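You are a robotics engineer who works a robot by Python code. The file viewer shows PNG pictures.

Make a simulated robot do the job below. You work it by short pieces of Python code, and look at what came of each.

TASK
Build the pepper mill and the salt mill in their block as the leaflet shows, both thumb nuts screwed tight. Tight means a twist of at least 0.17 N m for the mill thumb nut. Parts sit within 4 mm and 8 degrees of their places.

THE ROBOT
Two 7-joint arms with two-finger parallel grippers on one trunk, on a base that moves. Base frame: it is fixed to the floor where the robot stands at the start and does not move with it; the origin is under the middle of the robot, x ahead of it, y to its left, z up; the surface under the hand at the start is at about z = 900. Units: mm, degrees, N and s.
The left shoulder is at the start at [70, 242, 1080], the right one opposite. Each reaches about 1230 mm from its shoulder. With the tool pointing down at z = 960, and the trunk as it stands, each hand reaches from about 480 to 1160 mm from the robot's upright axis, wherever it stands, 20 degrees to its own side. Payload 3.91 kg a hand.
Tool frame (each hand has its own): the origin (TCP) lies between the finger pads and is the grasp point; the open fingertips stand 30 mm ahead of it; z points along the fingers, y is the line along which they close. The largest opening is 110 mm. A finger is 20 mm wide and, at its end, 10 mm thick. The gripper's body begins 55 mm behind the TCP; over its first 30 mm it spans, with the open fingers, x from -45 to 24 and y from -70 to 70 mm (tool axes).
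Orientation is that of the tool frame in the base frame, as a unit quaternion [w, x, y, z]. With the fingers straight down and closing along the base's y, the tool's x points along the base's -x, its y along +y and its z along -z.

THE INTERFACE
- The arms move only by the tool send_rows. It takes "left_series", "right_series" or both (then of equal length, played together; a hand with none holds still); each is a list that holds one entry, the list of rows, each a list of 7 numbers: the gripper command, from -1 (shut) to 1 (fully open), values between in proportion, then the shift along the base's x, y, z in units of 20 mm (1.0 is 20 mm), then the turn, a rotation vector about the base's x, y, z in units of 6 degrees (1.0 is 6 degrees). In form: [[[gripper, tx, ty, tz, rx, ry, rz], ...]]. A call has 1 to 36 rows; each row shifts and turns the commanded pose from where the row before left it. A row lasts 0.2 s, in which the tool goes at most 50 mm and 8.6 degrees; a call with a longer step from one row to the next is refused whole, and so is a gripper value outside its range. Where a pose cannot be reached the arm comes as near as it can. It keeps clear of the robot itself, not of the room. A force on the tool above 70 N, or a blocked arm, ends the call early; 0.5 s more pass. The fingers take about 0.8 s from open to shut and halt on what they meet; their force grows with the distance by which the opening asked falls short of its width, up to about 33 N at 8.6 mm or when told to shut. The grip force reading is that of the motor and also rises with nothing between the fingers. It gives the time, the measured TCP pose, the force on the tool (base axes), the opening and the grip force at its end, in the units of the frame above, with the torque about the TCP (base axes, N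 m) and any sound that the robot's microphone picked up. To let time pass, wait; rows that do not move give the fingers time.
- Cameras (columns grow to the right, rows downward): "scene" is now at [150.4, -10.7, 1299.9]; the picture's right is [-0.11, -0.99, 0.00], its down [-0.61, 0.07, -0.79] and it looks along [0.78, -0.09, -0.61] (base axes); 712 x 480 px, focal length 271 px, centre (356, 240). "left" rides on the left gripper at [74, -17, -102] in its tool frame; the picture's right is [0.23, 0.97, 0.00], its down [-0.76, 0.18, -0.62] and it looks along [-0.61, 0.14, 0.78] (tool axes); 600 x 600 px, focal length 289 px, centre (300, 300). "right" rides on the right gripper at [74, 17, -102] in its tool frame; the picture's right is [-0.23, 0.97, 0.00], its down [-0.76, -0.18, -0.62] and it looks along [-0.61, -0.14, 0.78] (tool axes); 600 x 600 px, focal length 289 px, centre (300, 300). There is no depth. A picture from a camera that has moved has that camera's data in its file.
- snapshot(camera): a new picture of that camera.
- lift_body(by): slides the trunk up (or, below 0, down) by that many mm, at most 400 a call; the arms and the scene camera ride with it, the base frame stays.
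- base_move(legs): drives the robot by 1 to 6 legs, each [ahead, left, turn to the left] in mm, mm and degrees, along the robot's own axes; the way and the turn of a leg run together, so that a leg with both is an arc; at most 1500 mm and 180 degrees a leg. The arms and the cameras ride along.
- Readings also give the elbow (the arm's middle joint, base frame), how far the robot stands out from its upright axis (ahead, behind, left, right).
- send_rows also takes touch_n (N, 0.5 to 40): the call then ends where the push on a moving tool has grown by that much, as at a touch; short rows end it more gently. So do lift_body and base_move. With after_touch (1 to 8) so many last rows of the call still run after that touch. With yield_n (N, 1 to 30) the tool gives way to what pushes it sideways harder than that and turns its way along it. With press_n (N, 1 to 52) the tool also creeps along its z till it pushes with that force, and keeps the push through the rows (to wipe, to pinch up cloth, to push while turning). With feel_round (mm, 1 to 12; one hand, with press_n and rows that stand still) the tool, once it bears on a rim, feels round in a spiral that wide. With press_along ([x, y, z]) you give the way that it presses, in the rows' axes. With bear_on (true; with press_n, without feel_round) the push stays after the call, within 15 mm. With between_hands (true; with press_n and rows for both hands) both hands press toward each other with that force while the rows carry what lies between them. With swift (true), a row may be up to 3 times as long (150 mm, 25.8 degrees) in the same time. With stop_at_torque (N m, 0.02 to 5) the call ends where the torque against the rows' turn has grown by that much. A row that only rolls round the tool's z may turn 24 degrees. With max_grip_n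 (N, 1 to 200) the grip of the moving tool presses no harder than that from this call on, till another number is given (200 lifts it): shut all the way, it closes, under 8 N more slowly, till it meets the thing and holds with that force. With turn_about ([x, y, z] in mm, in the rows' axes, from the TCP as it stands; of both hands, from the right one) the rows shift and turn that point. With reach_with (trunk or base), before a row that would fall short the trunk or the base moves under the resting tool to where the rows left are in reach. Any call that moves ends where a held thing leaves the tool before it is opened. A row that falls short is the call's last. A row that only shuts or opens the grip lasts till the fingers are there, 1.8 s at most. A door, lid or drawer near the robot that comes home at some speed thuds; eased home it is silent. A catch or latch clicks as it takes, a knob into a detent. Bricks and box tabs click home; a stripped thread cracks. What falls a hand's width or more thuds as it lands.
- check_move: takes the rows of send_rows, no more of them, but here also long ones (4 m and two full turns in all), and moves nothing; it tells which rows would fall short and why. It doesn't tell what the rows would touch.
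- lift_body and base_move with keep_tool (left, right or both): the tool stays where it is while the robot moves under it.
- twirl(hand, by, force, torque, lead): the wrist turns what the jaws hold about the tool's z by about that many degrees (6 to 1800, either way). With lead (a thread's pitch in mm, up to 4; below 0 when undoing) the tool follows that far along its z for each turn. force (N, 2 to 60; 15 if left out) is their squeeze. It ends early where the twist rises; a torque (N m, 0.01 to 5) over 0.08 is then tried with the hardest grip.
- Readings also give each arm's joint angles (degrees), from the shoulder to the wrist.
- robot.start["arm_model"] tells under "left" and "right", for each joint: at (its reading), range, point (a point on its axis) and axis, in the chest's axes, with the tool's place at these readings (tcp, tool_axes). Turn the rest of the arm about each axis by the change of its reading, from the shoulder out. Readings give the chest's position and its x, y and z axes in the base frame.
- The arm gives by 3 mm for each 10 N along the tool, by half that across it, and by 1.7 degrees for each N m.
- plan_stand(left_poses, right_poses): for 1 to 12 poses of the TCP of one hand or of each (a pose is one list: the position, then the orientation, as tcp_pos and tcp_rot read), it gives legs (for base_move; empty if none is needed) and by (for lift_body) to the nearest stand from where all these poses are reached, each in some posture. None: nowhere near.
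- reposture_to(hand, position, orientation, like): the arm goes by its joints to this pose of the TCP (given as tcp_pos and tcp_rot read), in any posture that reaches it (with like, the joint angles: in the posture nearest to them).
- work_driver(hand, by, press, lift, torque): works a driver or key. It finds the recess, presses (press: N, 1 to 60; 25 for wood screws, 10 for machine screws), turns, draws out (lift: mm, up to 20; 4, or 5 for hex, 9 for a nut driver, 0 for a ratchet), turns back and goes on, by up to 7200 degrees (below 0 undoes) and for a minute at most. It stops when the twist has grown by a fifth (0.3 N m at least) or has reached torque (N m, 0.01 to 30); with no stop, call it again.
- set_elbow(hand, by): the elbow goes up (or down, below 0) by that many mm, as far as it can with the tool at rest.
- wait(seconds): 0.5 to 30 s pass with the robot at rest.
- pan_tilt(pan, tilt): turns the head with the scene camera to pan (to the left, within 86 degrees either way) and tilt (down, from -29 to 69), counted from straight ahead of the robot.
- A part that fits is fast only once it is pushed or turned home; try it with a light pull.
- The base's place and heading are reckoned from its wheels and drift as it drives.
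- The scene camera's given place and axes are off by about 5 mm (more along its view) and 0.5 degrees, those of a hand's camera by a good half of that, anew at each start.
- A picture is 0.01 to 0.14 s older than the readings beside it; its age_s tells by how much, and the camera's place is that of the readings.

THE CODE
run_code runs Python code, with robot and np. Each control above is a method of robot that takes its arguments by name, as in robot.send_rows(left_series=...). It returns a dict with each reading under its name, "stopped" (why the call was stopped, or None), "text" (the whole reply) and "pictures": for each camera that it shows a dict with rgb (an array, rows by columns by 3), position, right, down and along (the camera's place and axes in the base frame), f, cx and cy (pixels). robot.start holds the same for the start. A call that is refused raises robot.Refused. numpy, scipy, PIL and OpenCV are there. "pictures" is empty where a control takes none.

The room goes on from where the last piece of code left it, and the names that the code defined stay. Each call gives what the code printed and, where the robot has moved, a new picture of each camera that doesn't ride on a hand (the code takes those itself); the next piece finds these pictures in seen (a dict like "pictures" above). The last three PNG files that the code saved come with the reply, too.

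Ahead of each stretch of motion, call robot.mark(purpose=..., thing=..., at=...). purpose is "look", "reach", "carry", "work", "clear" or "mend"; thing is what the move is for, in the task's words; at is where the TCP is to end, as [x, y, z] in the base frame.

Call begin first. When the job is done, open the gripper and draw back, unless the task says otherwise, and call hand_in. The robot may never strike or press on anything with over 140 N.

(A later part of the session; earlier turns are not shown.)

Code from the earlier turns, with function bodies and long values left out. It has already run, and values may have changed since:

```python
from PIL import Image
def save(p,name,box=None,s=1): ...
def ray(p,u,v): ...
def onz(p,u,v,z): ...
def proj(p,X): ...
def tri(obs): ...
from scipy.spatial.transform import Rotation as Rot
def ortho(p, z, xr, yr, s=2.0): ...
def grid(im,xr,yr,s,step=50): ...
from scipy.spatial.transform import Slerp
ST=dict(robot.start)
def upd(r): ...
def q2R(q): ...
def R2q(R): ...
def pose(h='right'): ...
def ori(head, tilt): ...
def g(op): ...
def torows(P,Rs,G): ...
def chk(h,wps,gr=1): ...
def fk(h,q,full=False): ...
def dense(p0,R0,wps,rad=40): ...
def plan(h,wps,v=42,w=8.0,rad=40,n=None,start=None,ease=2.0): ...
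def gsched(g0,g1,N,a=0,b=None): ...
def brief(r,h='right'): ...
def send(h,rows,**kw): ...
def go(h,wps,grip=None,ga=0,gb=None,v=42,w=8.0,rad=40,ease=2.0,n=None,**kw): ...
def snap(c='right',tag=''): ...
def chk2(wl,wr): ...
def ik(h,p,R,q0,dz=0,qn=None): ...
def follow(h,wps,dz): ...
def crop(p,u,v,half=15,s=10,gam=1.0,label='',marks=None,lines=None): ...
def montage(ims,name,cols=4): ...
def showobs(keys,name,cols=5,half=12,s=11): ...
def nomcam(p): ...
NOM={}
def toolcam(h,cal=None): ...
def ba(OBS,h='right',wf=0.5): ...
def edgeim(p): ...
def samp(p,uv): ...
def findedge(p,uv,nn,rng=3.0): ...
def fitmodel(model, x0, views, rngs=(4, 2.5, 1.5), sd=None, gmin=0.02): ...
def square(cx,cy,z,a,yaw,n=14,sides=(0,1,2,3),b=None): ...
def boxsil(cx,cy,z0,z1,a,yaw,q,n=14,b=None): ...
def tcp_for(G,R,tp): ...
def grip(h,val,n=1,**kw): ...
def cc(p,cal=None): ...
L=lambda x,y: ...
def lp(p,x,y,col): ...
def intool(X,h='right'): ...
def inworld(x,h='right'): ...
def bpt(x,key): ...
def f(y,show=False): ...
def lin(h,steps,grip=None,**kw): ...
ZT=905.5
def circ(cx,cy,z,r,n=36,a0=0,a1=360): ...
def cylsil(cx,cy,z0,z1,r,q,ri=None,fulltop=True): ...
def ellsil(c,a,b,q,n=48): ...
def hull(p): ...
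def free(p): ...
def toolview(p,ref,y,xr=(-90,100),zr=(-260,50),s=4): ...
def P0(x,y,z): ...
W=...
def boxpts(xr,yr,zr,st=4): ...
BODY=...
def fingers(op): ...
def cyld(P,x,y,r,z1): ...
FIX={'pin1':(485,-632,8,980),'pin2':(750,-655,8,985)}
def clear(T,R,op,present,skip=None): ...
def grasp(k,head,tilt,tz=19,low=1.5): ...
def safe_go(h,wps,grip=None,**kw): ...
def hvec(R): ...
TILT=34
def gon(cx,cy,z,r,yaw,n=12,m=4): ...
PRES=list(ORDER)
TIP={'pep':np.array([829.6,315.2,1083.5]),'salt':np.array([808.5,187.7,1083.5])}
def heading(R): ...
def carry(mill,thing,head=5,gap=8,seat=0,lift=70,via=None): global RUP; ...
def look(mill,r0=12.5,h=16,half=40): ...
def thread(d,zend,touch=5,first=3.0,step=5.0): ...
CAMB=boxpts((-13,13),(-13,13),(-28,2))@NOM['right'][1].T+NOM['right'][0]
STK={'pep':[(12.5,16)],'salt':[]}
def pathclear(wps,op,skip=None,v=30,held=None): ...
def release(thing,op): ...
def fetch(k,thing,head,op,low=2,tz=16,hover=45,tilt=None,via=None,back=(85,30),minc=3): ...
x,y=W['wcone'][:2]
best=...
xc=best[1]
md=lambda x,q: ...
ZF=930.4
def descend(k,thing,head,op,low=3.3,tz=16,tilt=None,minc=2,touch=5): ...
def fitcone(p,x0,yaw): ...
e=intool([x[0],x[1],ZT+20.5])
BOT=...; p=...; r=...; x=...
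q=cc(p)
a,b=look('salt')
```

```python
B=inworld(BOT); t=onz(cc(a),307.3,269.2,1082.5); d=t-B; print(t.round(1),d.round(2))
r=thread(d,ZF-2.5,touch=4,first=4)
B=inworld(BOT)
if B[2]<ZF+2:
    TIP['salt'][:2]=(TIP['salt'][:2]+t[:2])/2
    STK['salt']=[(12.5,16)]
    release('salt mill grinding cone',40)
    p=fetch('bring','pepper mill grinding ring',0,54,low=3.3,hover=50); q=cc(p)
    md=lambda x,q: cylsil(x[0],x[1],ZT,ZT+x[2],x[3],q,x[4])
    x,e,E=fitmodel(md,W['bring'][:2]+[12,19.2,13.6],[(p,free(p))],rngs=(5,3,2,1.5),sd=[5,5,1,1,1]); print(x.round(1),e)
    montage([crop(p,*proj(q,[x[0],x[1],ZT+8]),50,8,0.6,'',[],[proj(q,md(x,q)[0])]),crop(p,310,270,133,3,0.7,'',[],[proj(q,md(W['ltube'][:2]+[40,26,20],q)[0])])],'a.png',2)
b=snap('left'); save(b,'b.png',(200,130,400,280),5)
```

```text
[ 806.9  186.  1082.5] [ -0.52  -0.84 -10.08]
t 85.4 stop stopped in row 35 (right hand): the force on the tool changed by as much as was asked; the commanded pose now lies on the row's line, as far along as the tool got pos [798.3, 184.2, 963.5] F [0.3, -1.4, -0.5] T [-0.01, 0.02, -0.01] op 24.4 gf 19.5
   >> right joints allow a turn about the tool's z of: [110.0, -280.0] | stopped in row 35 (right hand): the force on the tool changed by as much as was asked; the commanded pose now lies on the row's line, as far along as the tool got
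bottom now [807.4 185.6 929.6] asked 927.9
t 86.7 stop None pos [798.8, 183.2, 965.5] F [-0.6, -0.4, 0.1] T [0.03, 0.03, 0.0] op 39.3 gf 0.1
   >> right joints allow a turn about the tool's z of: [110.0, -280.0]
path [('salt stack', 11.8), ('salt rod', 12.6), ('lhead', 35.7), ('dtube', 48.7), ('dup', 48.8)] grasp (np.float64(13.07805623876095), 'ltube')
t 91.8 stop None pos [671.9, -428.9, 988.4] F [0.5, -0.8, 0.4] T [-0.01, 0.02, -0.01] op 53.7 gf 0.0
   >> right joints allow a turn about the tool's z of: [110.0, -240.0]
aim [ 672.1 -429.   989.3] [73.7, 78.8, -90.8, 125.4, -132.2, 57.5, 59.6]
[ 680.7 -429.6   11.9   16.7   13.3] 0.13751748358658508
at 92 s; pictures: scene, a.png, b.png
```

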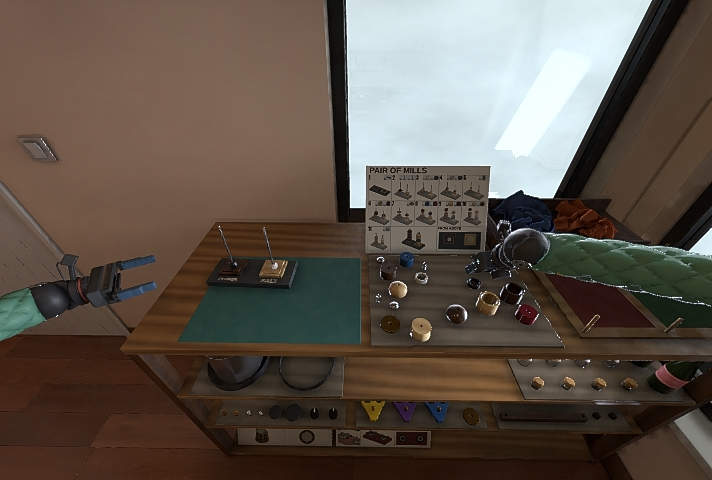

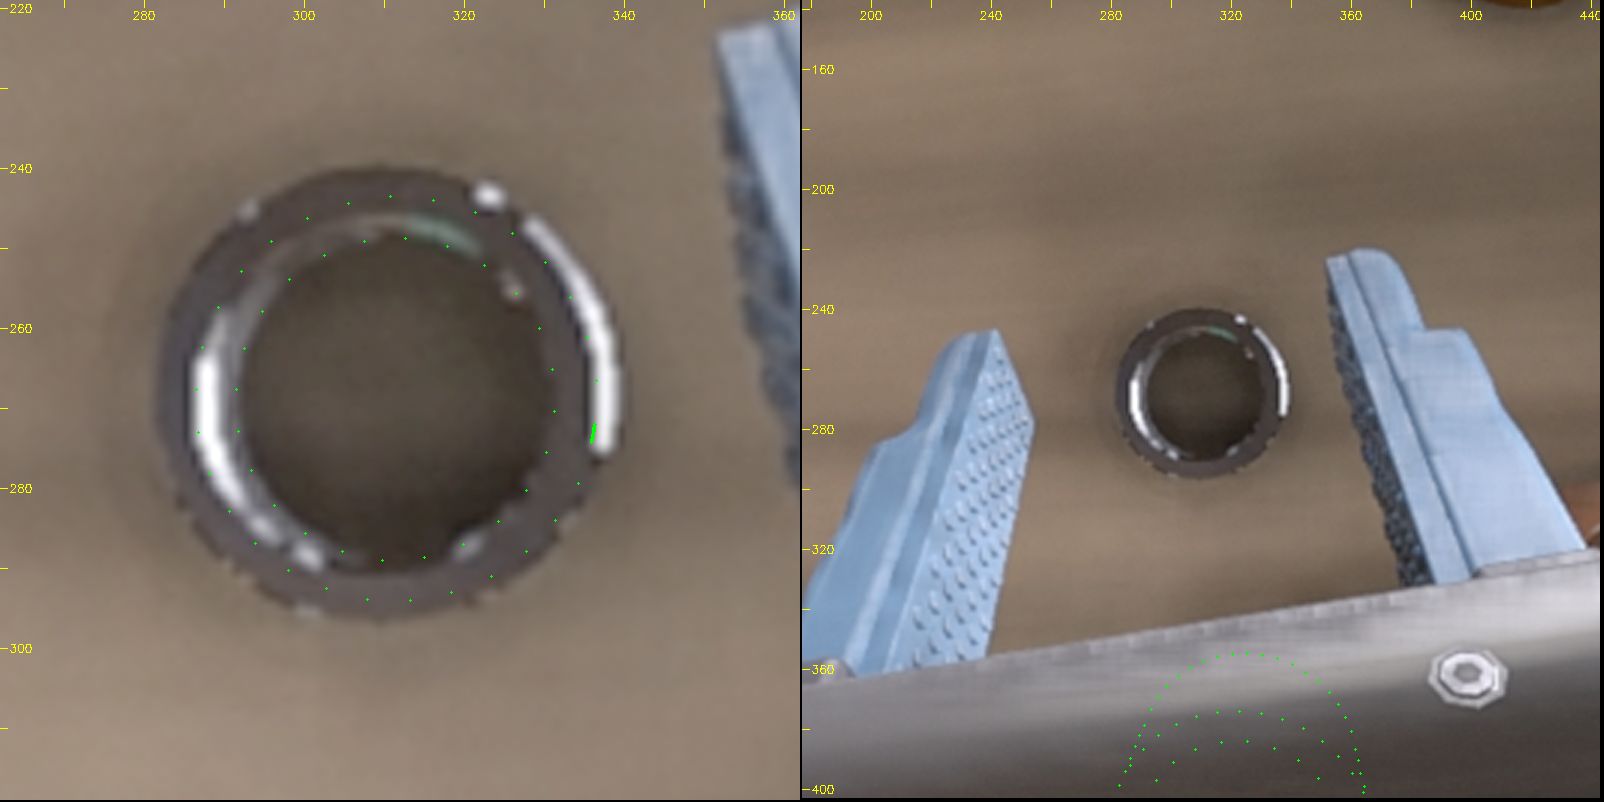

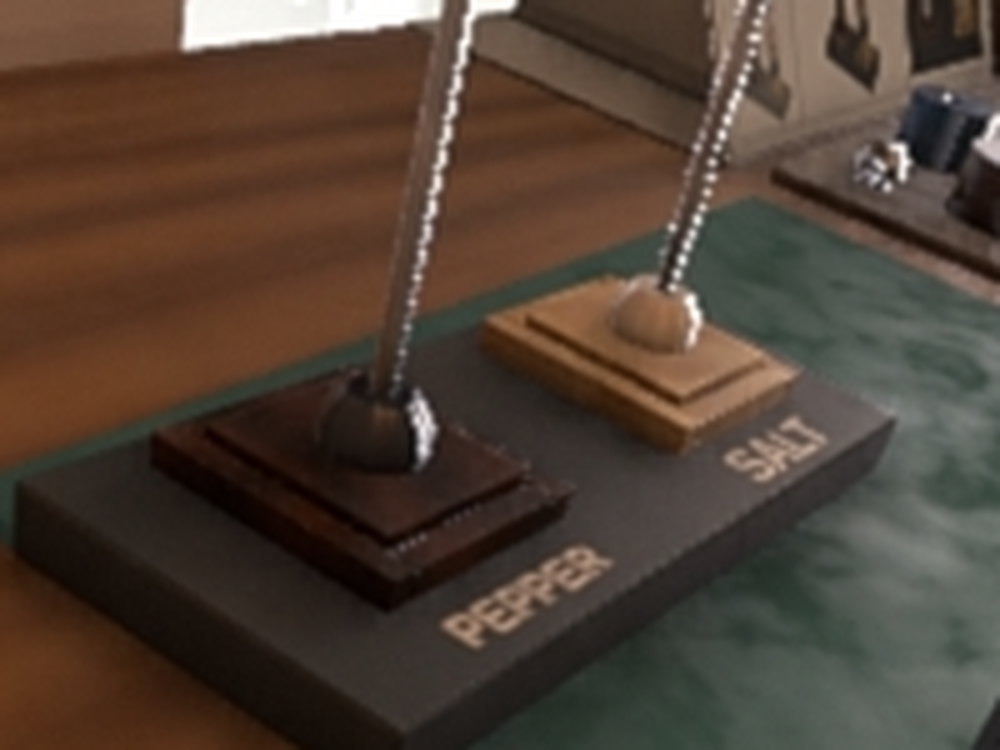

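```python
def fitrim(p,c0,z,r,rngs=(3,2,1.5),fixr=False):
    # outer outline of a round part seen from nearly above
    x,e,E=fitmodel(lambda x,q:circ(x[0],x[1],z,x[2],72),[c0[0],c0[1],r],[(p,free(p))],rngs=rngs,sd=[50,50,0.02 if fixr else 0.2]); print('rim',x.round(2),round(e,3)); return x
def showrim(p,x,z,half=50,gam=0.6,name='a.png',extra=[]):
    q=cc(p); im=crop(p,*proj(q,[x[0],x[1],z]),half,int(400/half),gam,p['tag'],[proj(q,[x[0],x[1],z])],[proj(q,circ(x[0],x[1],z,x[2],48)[0])]+extra)
    if name: Image.fromarray(im).save(name)
    return im
x=fitrim(p,onz(q,310.3,268.2,ZT+12),ZT+12,19); i0=showrim(p,x,ZT+12,name=None)
W['bring'][:2]=x[:2]
r=descend('bring','pepper mill grinding ring',0,50,low=4.5)
p=snap('right','at bring'); x=fitrim(p,x,ZT+12,19,rngs=(4,3,2,1.5),fixr=True); e=intool([x[0],x[1],ZT+21.7]); print('in tool',e.round(1),'low',inworld([-10,0,30]).round(1))
if not r['stopped'] and abs(e[1])<2.5 and abs(e[0])<2.5:
    r=send('right',[[-1,0,0,0,0,0,0]],max_grip_n=20)
    p=snap('right','bring held'); x=fitrim(p,x,ZT+12,19,rngs=(4,3,2,1.5),fixr=True)
    BOT=intool([x[0],x[1],ZT+0.5]); print('bottom in tool',BOT.round(1))
montage([i0,showrim(p,x,ZT+12,name=None)],'a.png',2)
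```

```text
rim [ 681.31 -428.67   19.06] 0.335
clear (np.float64(14.278056238760996), 'ltube')
t 94.5 stop None pos [670.7, -426.6, 939.9] F [-0.8, 0.2, -0.2] T [0.0, -0.03, -0.01] op 49.8 gf 0.0
   >> right joints allow a turn about the tool's z of: [110.0, -250.0]
aim [ 672.4 -428.7  940.5]
rim [ 680.66 -426.41   18.99] 0.3
in tool [ 1.2 -0.3 16.1] low [ 679.2 -426.8  909.4]
t 95.6 stop None pos [671.4, -427.0, 939.3] F [1.1, 0.4, 0.9] T [0.02, -0.02, 0.04] op 36.8 gf 19.6
   >> right joints allow a turn about the tool's z of: [110.0, -250.0]
rim [ 680.45 -426.6    19.  ] 0.353
bottom in tool [-11.3  -0.5  32.6]
at 96 s; pictures: scene, a.png
```

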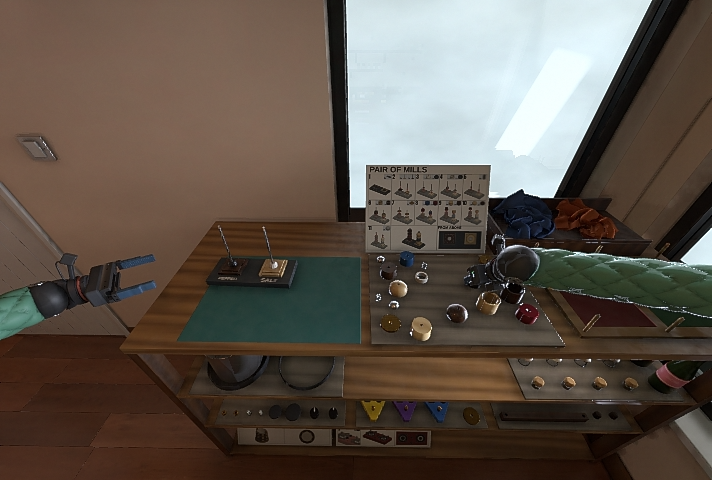

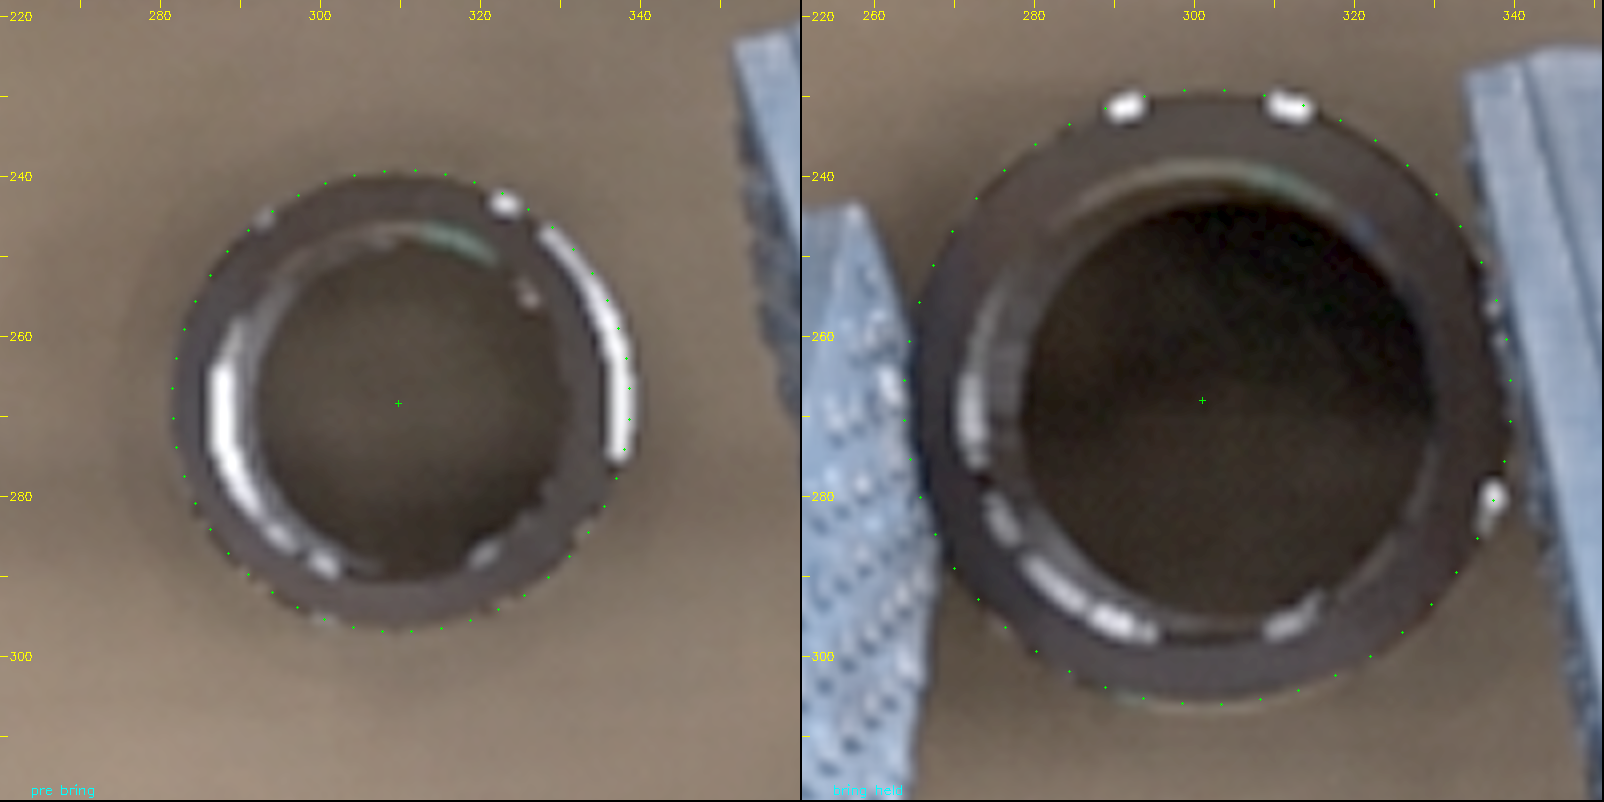

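```python
PRES.remove('bring'); BOT[1]=-0.3
carry('pep','pepper mill grinding ring',head=5,gap=12,lift=90)
a,b=look('pep',19,12,50); im1=np.array(Image.open('a.png'))
B=inworld(BOT); e=TIP['pep']-B
if np.hypot(*e[:2])<5 and abs(ST['right_opening']-36.8)<1:
    p0,R0=pose()
    r=go('right',[(p0+[e[0]+0.5,e[1]-0.3,ZF+21-B[2]],R0)],v=22,ease=2); print(inworld(BOT).round(1))
    a=snap('right','ring over cone'); b=snap('left'); B=inworld(BOT); qa=cc(a); qb=cc(b); t=np.array([*TIP['pep'][:2],ZF])
    i1=crop(a,*proj(qa,B),50,8,0.5,'right',[proj(qa,t+[0,0,16])],[proj(qa,circ(*B,13.5)[0]),proj(qa,circ(*(B+[0,0,12]),18.7)[0]),proj(qa,square(*t,54,-9.9)[0])])
    i2=crop(b,*proj(qb,B),40,10,0.5,'left',[proj(qb,t),proj(qb,B)],[proj(qb,circ(*B,18.7)[0]),proj(qb,circ(*t,12.7)[0])])
    montage([i1,i2],'b.png',2)
```

```text
t 101.1 stop None pos [821.3, 314.0, 1128.6] F [0.7, 0.7, -0.5] T [0.0, -0.03, 0.01] op 36.6 gf 18.5
   >> right joints allow a turn about the tool's z of: [120.0, -260.0]
aim [ 820.6  314.2 1128.8] bottom-tip [ 0.5 -0.1 11.8] lean [ 0.34 -0.17] [86.6, -1.3, -86.9, 82.4, -127.8, 85.7, 79.4]
t 103.4 stop None pos [821.4, 312.3, 985.0] F [-0.3, -0.1, -0.6] T [0.0, 0.02, 0.0] op 36.6 gf 19.0
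   >> right joints allow a turn about the tool's z of: [110.0, -270.0]
[830.2 313.4 951.7]
at 103 s; pictures: scene, a.png, b.png
```

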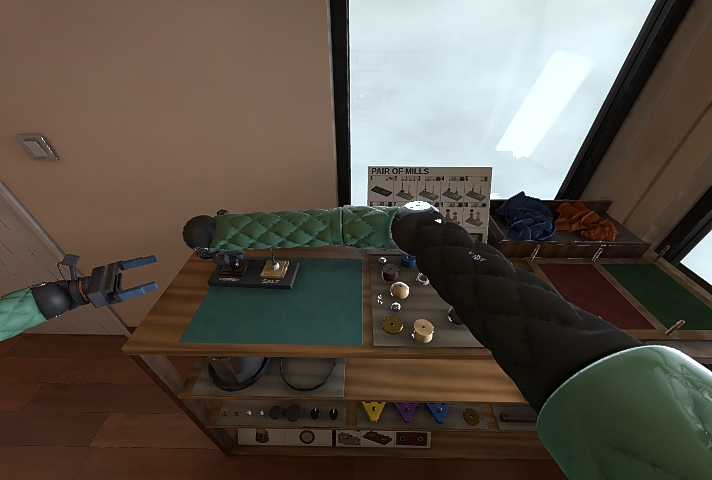

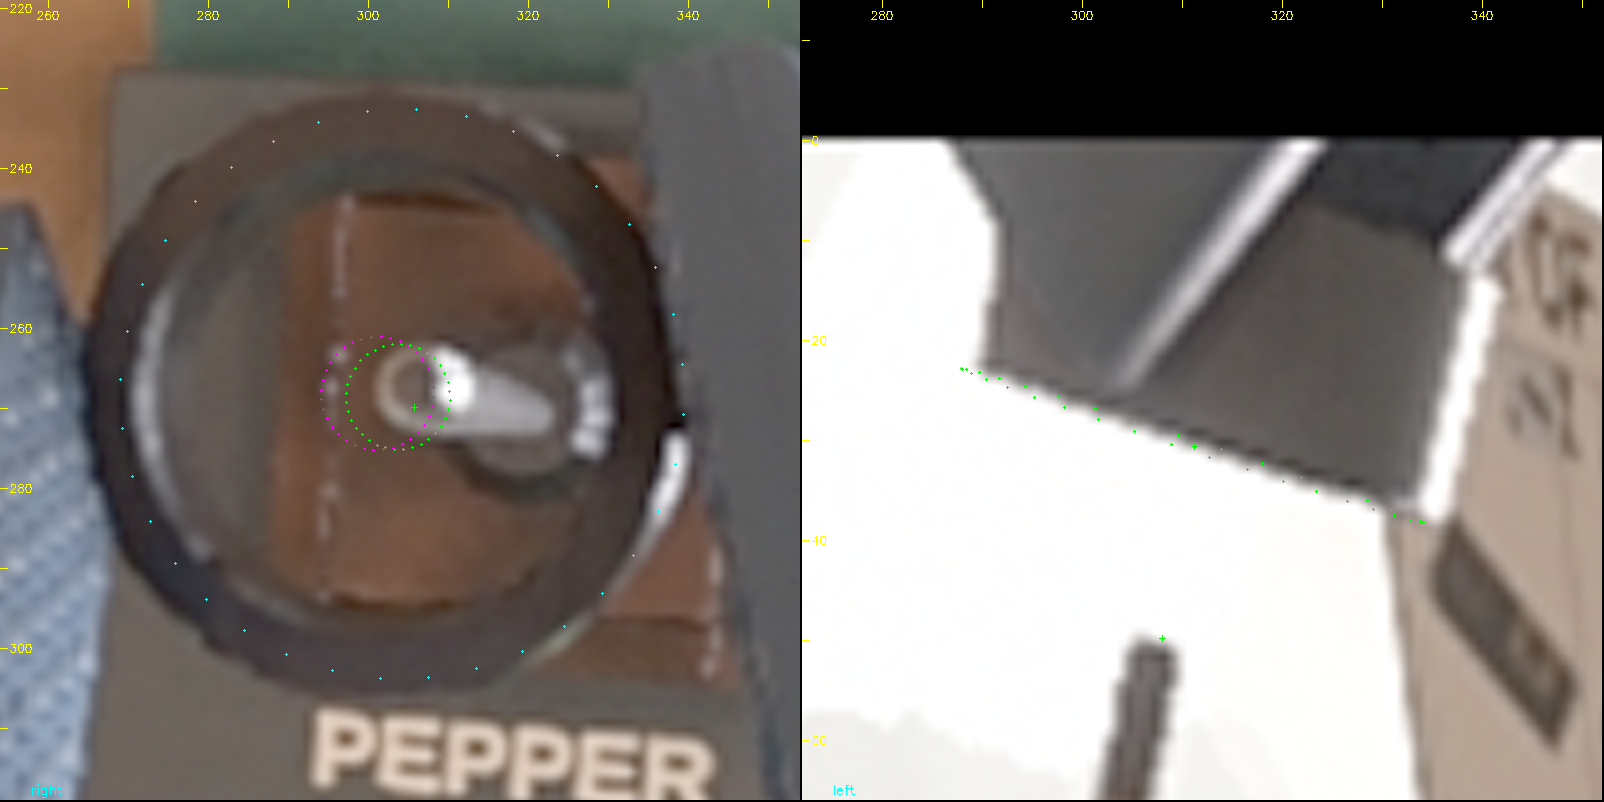

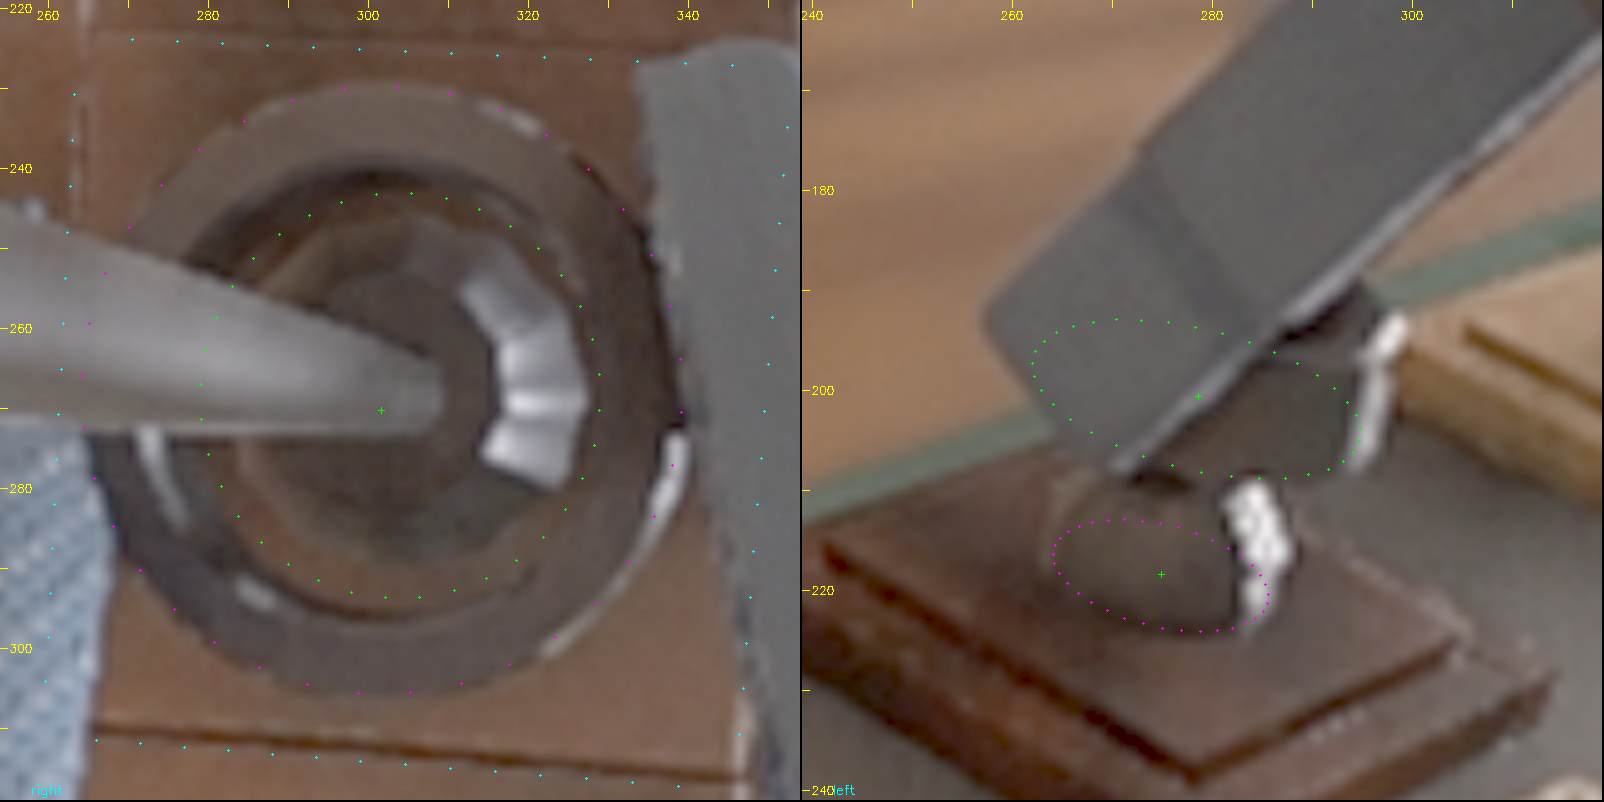

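```python
B=inworld(BOT); t=onz(cc(a),305.4,267.9,ZF+7); d=t-B; print(t.round(1),d.round(2))
TIP['pep'][:2]=[830.3,314.6]
r=thread(d,ZF-3,touch=4,first=4)
B=inworld(BOT)
if B[2]<ZF+2:
    STK['pep']=[(18.7,13),(12.5,16)]
    release('pepper mill grinding ring',52)
    p=fetch('wring','salt mill grinding ring',2,52,low=4.5,hover=45); q=cc(p)
    x=fitrim(p,W['wring'],ZT+13,19,rngs=(5,3,2,1.5)); showrim(p,x,ZT+13,gam=0.9)
b=snap('left'); save(b,'b.png',(200,130,400,280),5)
```

```text
[831.  313.9 937.4] [  0.77   0.49 -14.25]
t 105.5 stop stopped in row 7 (right hand): the force on the tool changed by as much as was asked; the commanded pose now lies on the row's line, as far along as the tool got pos [821.4, 313.2, 963.9] F [0.8, 0.0, -0.2] T [0.0, 0.01, 0.0] op 36.6 gf 18.7
   >> right joints allow a turn about the tool's z of: [110.0, -270.0] | stopped in row 7 (right hand): the force on the tool changed by as much as was asked; the commanded pose now lies on the row's line, as far along as the tool got
bottom now [830.2 314.2 930.5] asked 927.4
t 106.3 stop None pos [821.5, 313.5, 964.0] F [-0.4, 0.0, 0.3] T [-0.03, -0.01, 0.0] op 51.7 gf 0.1
   >> right joints allow a turn about the tool's z of: [110.0, -270.0]
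path [('pep stack', 6.9), ('pep rod', 10.0), ('lhead', 39.6), ('dup', 41.4), ('salt rod', 44.3)] grasp (np.float64(23.685069420847103), 'sprB')
t 110.4 stop None pos [712.2, -274.1, 986.3] F [-0.1, 0.9, -0.6] T [0.02, -0.04, 0.0] op 51.7 gf 0.1
   >> right joints allow a turn about the tool's z of: [110.0, -270.0]
aim [ 713.1 -273.9  985.5] [79.3, 62.2, -96.6, 124.5, -136.8, 65.8, 72.1]
rim [ 719.4  -273.12   19.23] 0.125
at 110 s; pictures: scene, a.png, b.png
```

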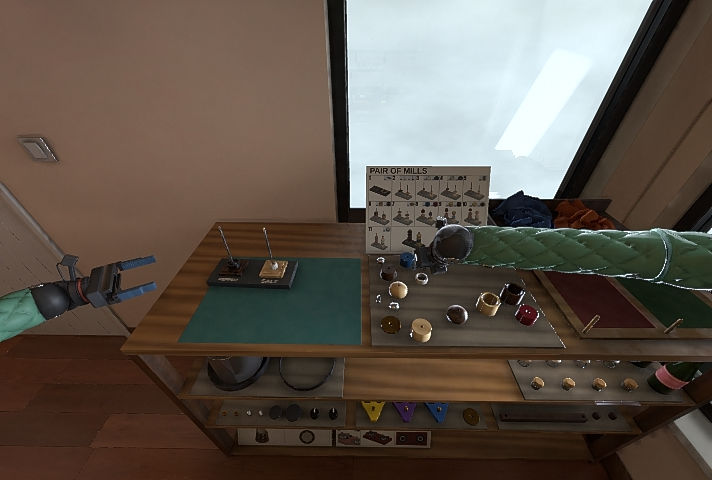

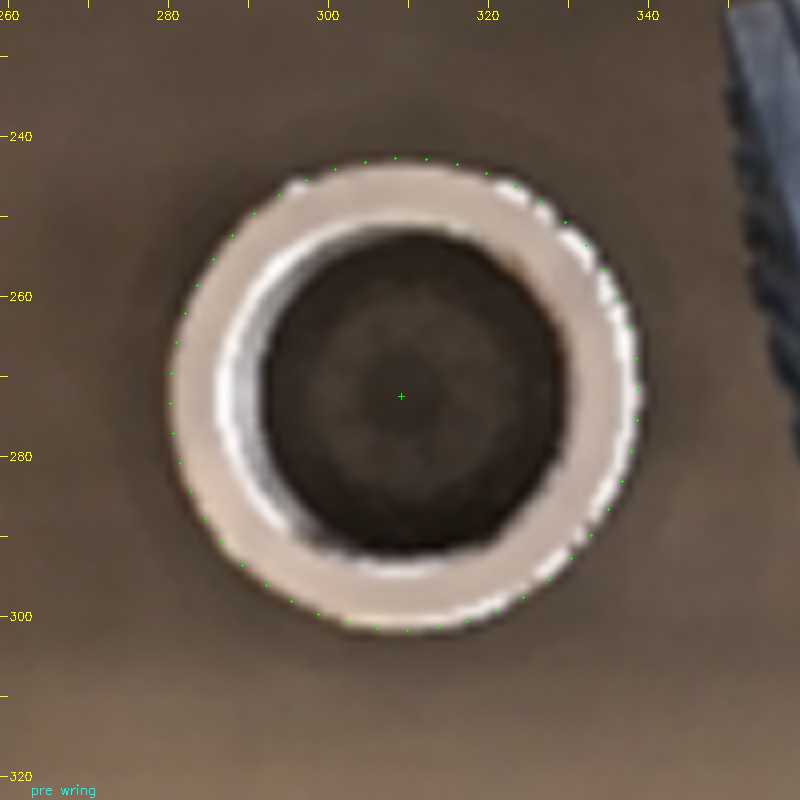

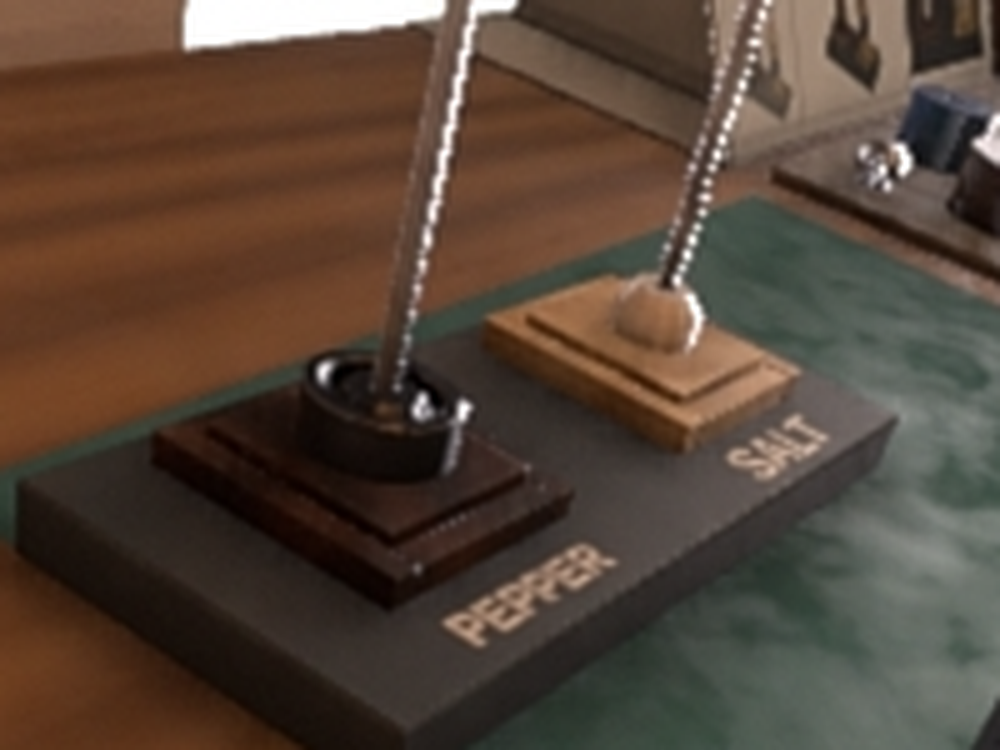

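```python
def pickround(k,thing,head,op,x,ztop,r0,low,force=20,tz=16,tilt=None,tol=2.5,gam=0.8,half=50):
    global BOT
    W[k][:2]=x[:2]; tl=np.radians(TILT if tilt is None else tilt)
    r=descend(k,thing,head,op,low=low,tz=tz,tilt=tilt)
    p=snap('right','at '+k); x=fitrim(p,x,ZT+ztop,r0,rngs=(5,3,2,1.5),fixr=True)
    e=intool([x[0],x[1],ZT+low+(30-tz)*np.cos(tl)+10*np.sin(tl)]); print('in tool',e.round(1),'low',inworld([-10,0,30]).round(1))
    i0=showrim(p,x,ZT+ztop,half,gam,None)
    if r['stopped'] or abs(e[1])>tol+1 or abs(e[0])>tol+1:
        montage([i0],'c.png',1); raise RuntimeError('off')
    r=send('right',[[-1,0,0,0,0,0,0]],max_grip_n=force)
    e[1]=0; c0=inworld(e)
    p=snap('right',k+' held'); x=fitrim(p,c0,ZT+ztop,r0,rngs=(3,2,1.5),fixr=True)
    BOT=intool([x[0],x[1],ZT+0.5]); print('bottom in tool',BOT.round(1))
    montage([i0,showrim(p,x,ZT+ztop,half,gam,None)],'c.png',2); PRES.remove(k)
    return p
pickround('wring','salt mill grinding ring',2,50,x,13,19.1,4.5)
assert abs(ST['right_opening']-36.8)<1
carry('salt','salt mill grinding ring',head=5,gap=12,lift=90)
a,b=look('salt',19,13,50)
B=inworld(BOT); e=TIP['salt']-B
if np.hypot(*e[:2])<5 and abs(ST['right_opening']-36.8)<1:
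    p0,R0=pose()
    r=go('right',[(p0+[e[0],e[1],ZF+21-B[2]],R0)],v=22,ease=2); print(inworld(BOT).round(1))
    a=snap('right','ring over cone'); b=snap('left'); B=inworld(BOT); qa=cc(a); qb=cc(b); t=np.array([*TIP['salt'][:2],ZF])
    i1=crop(a,*proj(qa,B),50,8,0.8,'right',[proj(qa,t+[0,0,7])],[proj(qa,circ(*B,14)[0]),proj(qa,circ(*(B+[0,0,13]),18.7)[0]),proj(qa,square(*t,54,-9.9)[0])])
    i2=crop(b,*proj(qb,B),40,10,0.7,'left',[proj(qb,t),proj(qb,B)],[proj(qb,circ(*B,18.7)[0]),proj(qb,circ(*t,12.7)[0])])
    montage([i1,i2],'b.png',2)
```

```text
clear (np.float64(24.4573080181612), 'lhead')
t 113.0 stop None pos [712.5, -273.0, 938.6] F [0.0, -0.1, 0.0] T [0.0, 0.0, 0.02] op 54.1 gf 0.1
   >> right joints allow a turn about the tool's z of: [110.0, -270.0]
aim [ 710.5 -273.4  940.5]
rim [ 721.23 -273.03   19.02] 0.179
in tool [ 0.9  0.3 14.3] low [ 721.  -272.8  908.1]
t 113.8 stop None pos [711.8, -274.1, 938.4] F [0.3, 0.1, 0.2] T [-0.02, -0.02, -0.01] op 37.1 gf 17.0
   >> right joints allow a turn about the tool's z of: [110.0, -270.0]
rim [ 720.57 -273.49   19.09] 0.162
bottom in tool [-10.8  -0.3  31.8]
t 117.4 stop None pos [798.3, 185.7, 1128.9] F [-0.5, 0.6, -0.1] T [0.03, 0.01, -0.02] op 37.1 gf 16.7
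   >> right joints allow a turn about the tool's z of: [120.0, -270.0]
aim [ 799.   185.8 1127.9] bottom-tip [-0.5 -0.1 13. ] lean [-0.25 -0.18] [88.5, 12.7, -89.0, 98.3, -125.5, 85.2, 82.3]
t 119.7 stop None pos [798.8, 186.6, 983.9] F [0.0, 0.3, -0.2] T [0.01, 0.0, 0.02] op 37.1 gf 16.9
   >> right joints allow a turn about the tool's z of: [110.0, -280.0]
[807.7 187.7 951.5]
at 120 s; pictures: scene, c.png, a.png, b.png
```

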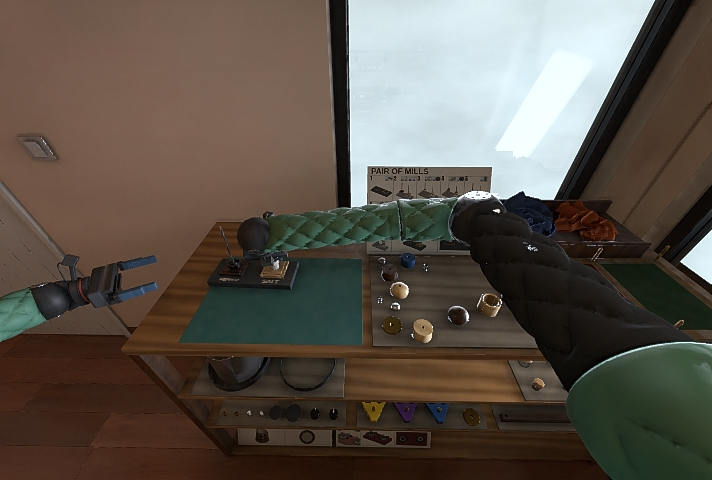

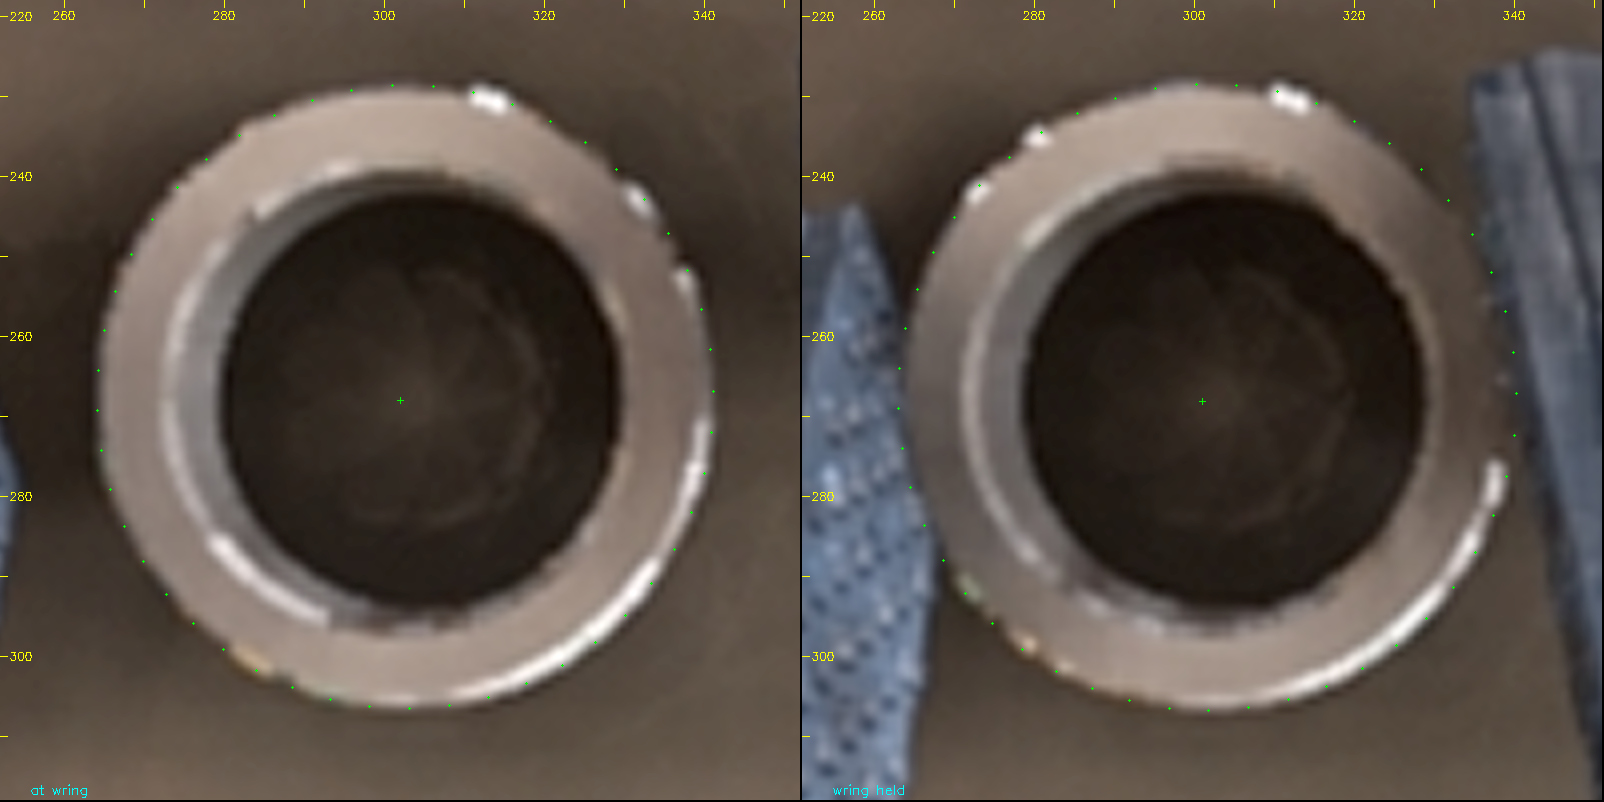

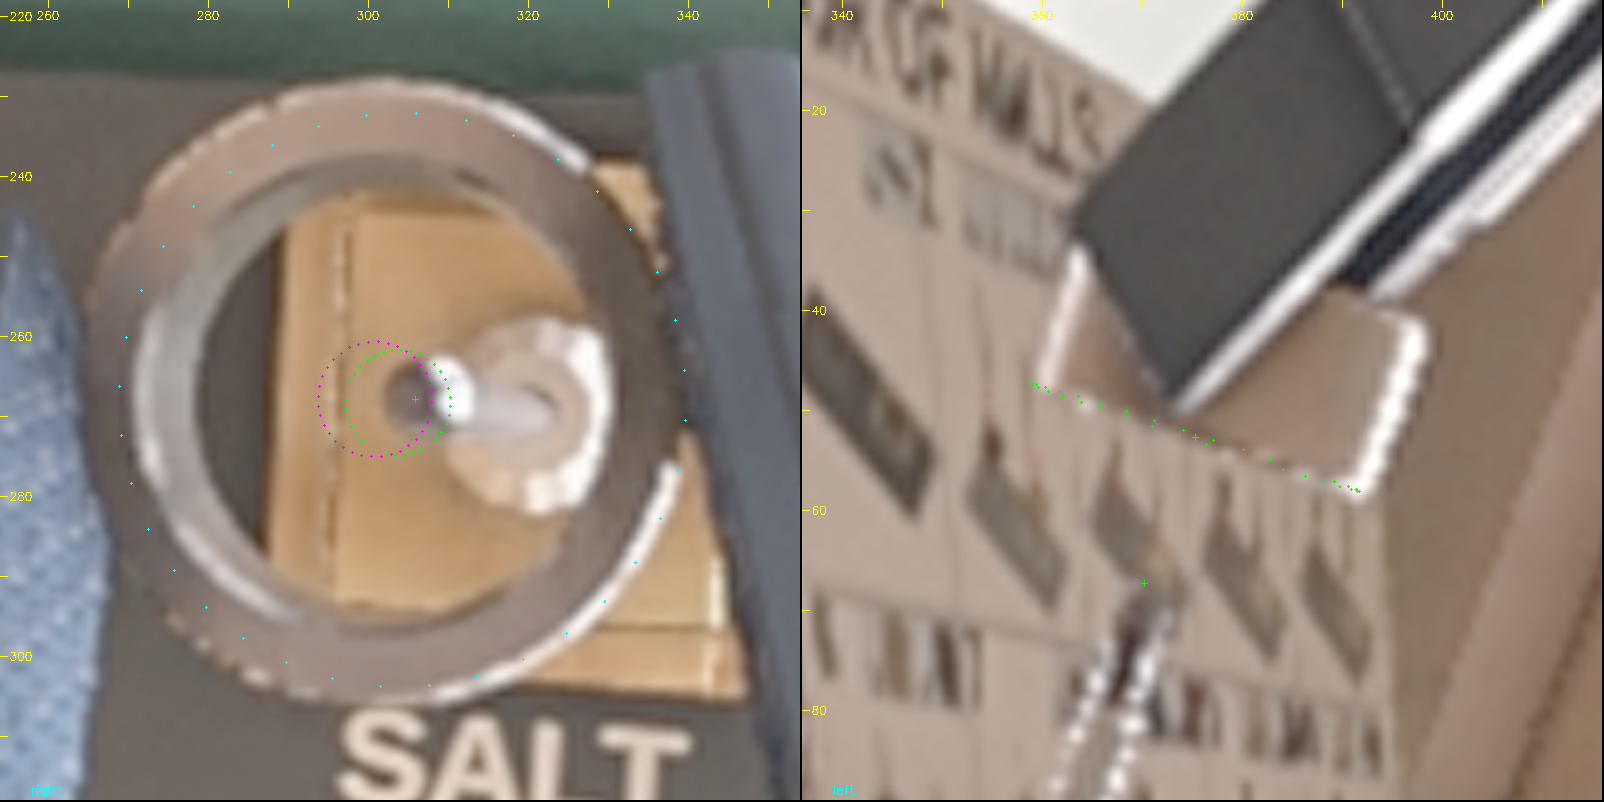

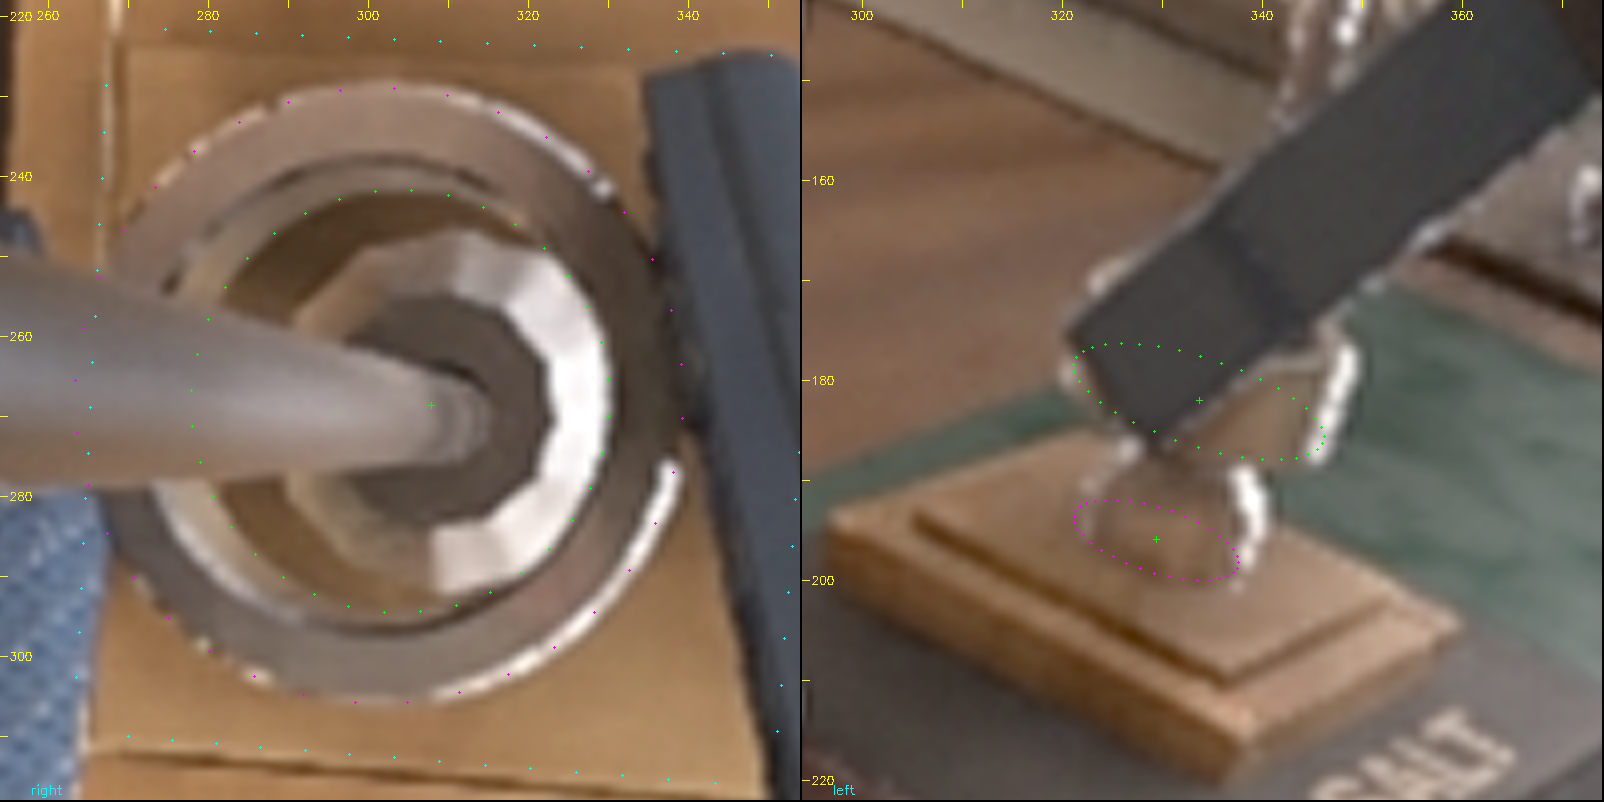

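```python
B=inworld(BOT); t=onz(cc(a),310.8,269.7,ZF+7); d=t-B; print(t.round(1),d.round(2))
r=thread(d,ZF-3,touch=4,first=4)
B=inworld(BOT)
for k in('sprA','sprB'):
    print(k,[(hd,round(clear(*grasp(k,hd,TILT,16,6),26,PRES,k)[0])) for hd in range(-30,61,10)])
if B[2]<ZF+2:
    STK['salt']=[(18.7,13),(12.5,16)]; TIP['salt'][:2]=[807.4,186.0]
    release('salt mill grinding ring',52)
    p=fetch('sprA','pepper mill spring',20,30,low=6,hover=42); q=cc(p); x,y=W['sprA'][:2]
    Image.fromarray(crop(p,*proj(q,[x,y,ZT+11]),30,14,0.7,'',[proj(q,[x,y,ZT]),proj(q,[x,y,ZT+22])])).save('a.png')
    save(p,'c.png',(0,0,600,380),2)
b=snap('left'); save(b,'b.png',(200,130,400,280),5)
```

```text
[806.9 185.2 937.4] [ -0.77  -2.47 -14.14]
t 121.8 stop stopped in row 7 (right hand): the force on the tool changed by as much as was asked; the commanded pose now lies on the row's line, as far along as the tool got pos [799.1, 183.6, 963.8] F [0.4, 0.3, -0.4] T [-0.01, 0.0, 0.0] op 37.1 gf 17.4
   >> right joints allow a turn about the tool's z of: [110.0, -280.0] | stopped in row 7 (right hand): the force on the tool changed by as much as was asked; the commanded pose now lies on the row's line, as far along as the tool got
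bottom now [808.  184.6 931.4] asked 927.4
sprA [(-30, 6), (-20, 4), (-10, 5), (0, 7), (10, 10), (20, 10), (30, 10), (40, 7), (50, 4), (60, 4)]
sprB [(-30, 11), (-20, 12), (-10, 12), (0, 11), (10, 11), (20, 13), (30, 16), (40, 20), (50, 23), (60, 23)]
t 122.7 stop None pos [798.3, 183.2, 963.1] F [-0.2, -0.3, 0.3] T [0.0, 0.02, -0.01] op 51.7 gf 0.0
   >> right joints allow a turn about the tool's z of: [110.0, -280.0]
path [('salt stack', 5.2), ('salt rod', 9.9), ('lhead', 14.2), ('nutA', 38.3), ('dup', 59.6)] grasp (np.float64(7.987170543443845), 'lhead')
t 125.5 stop None pos [643.9, -130.7, 981.9] F [-0.7, -0.6, 0.3] T [-0.01, 0.0, 0.02] op 29.8 gf 0.0
   >> right joints allow a turn about the tool's z of: [160.0, -270.0]
aim [ 645.  -130.8  984. ] [80.7, 52.2, -101.3, 131.3, -140.2, 65.8, 71.3]
at 125 s; pictures: scene, a.png, c.png, b.png
```

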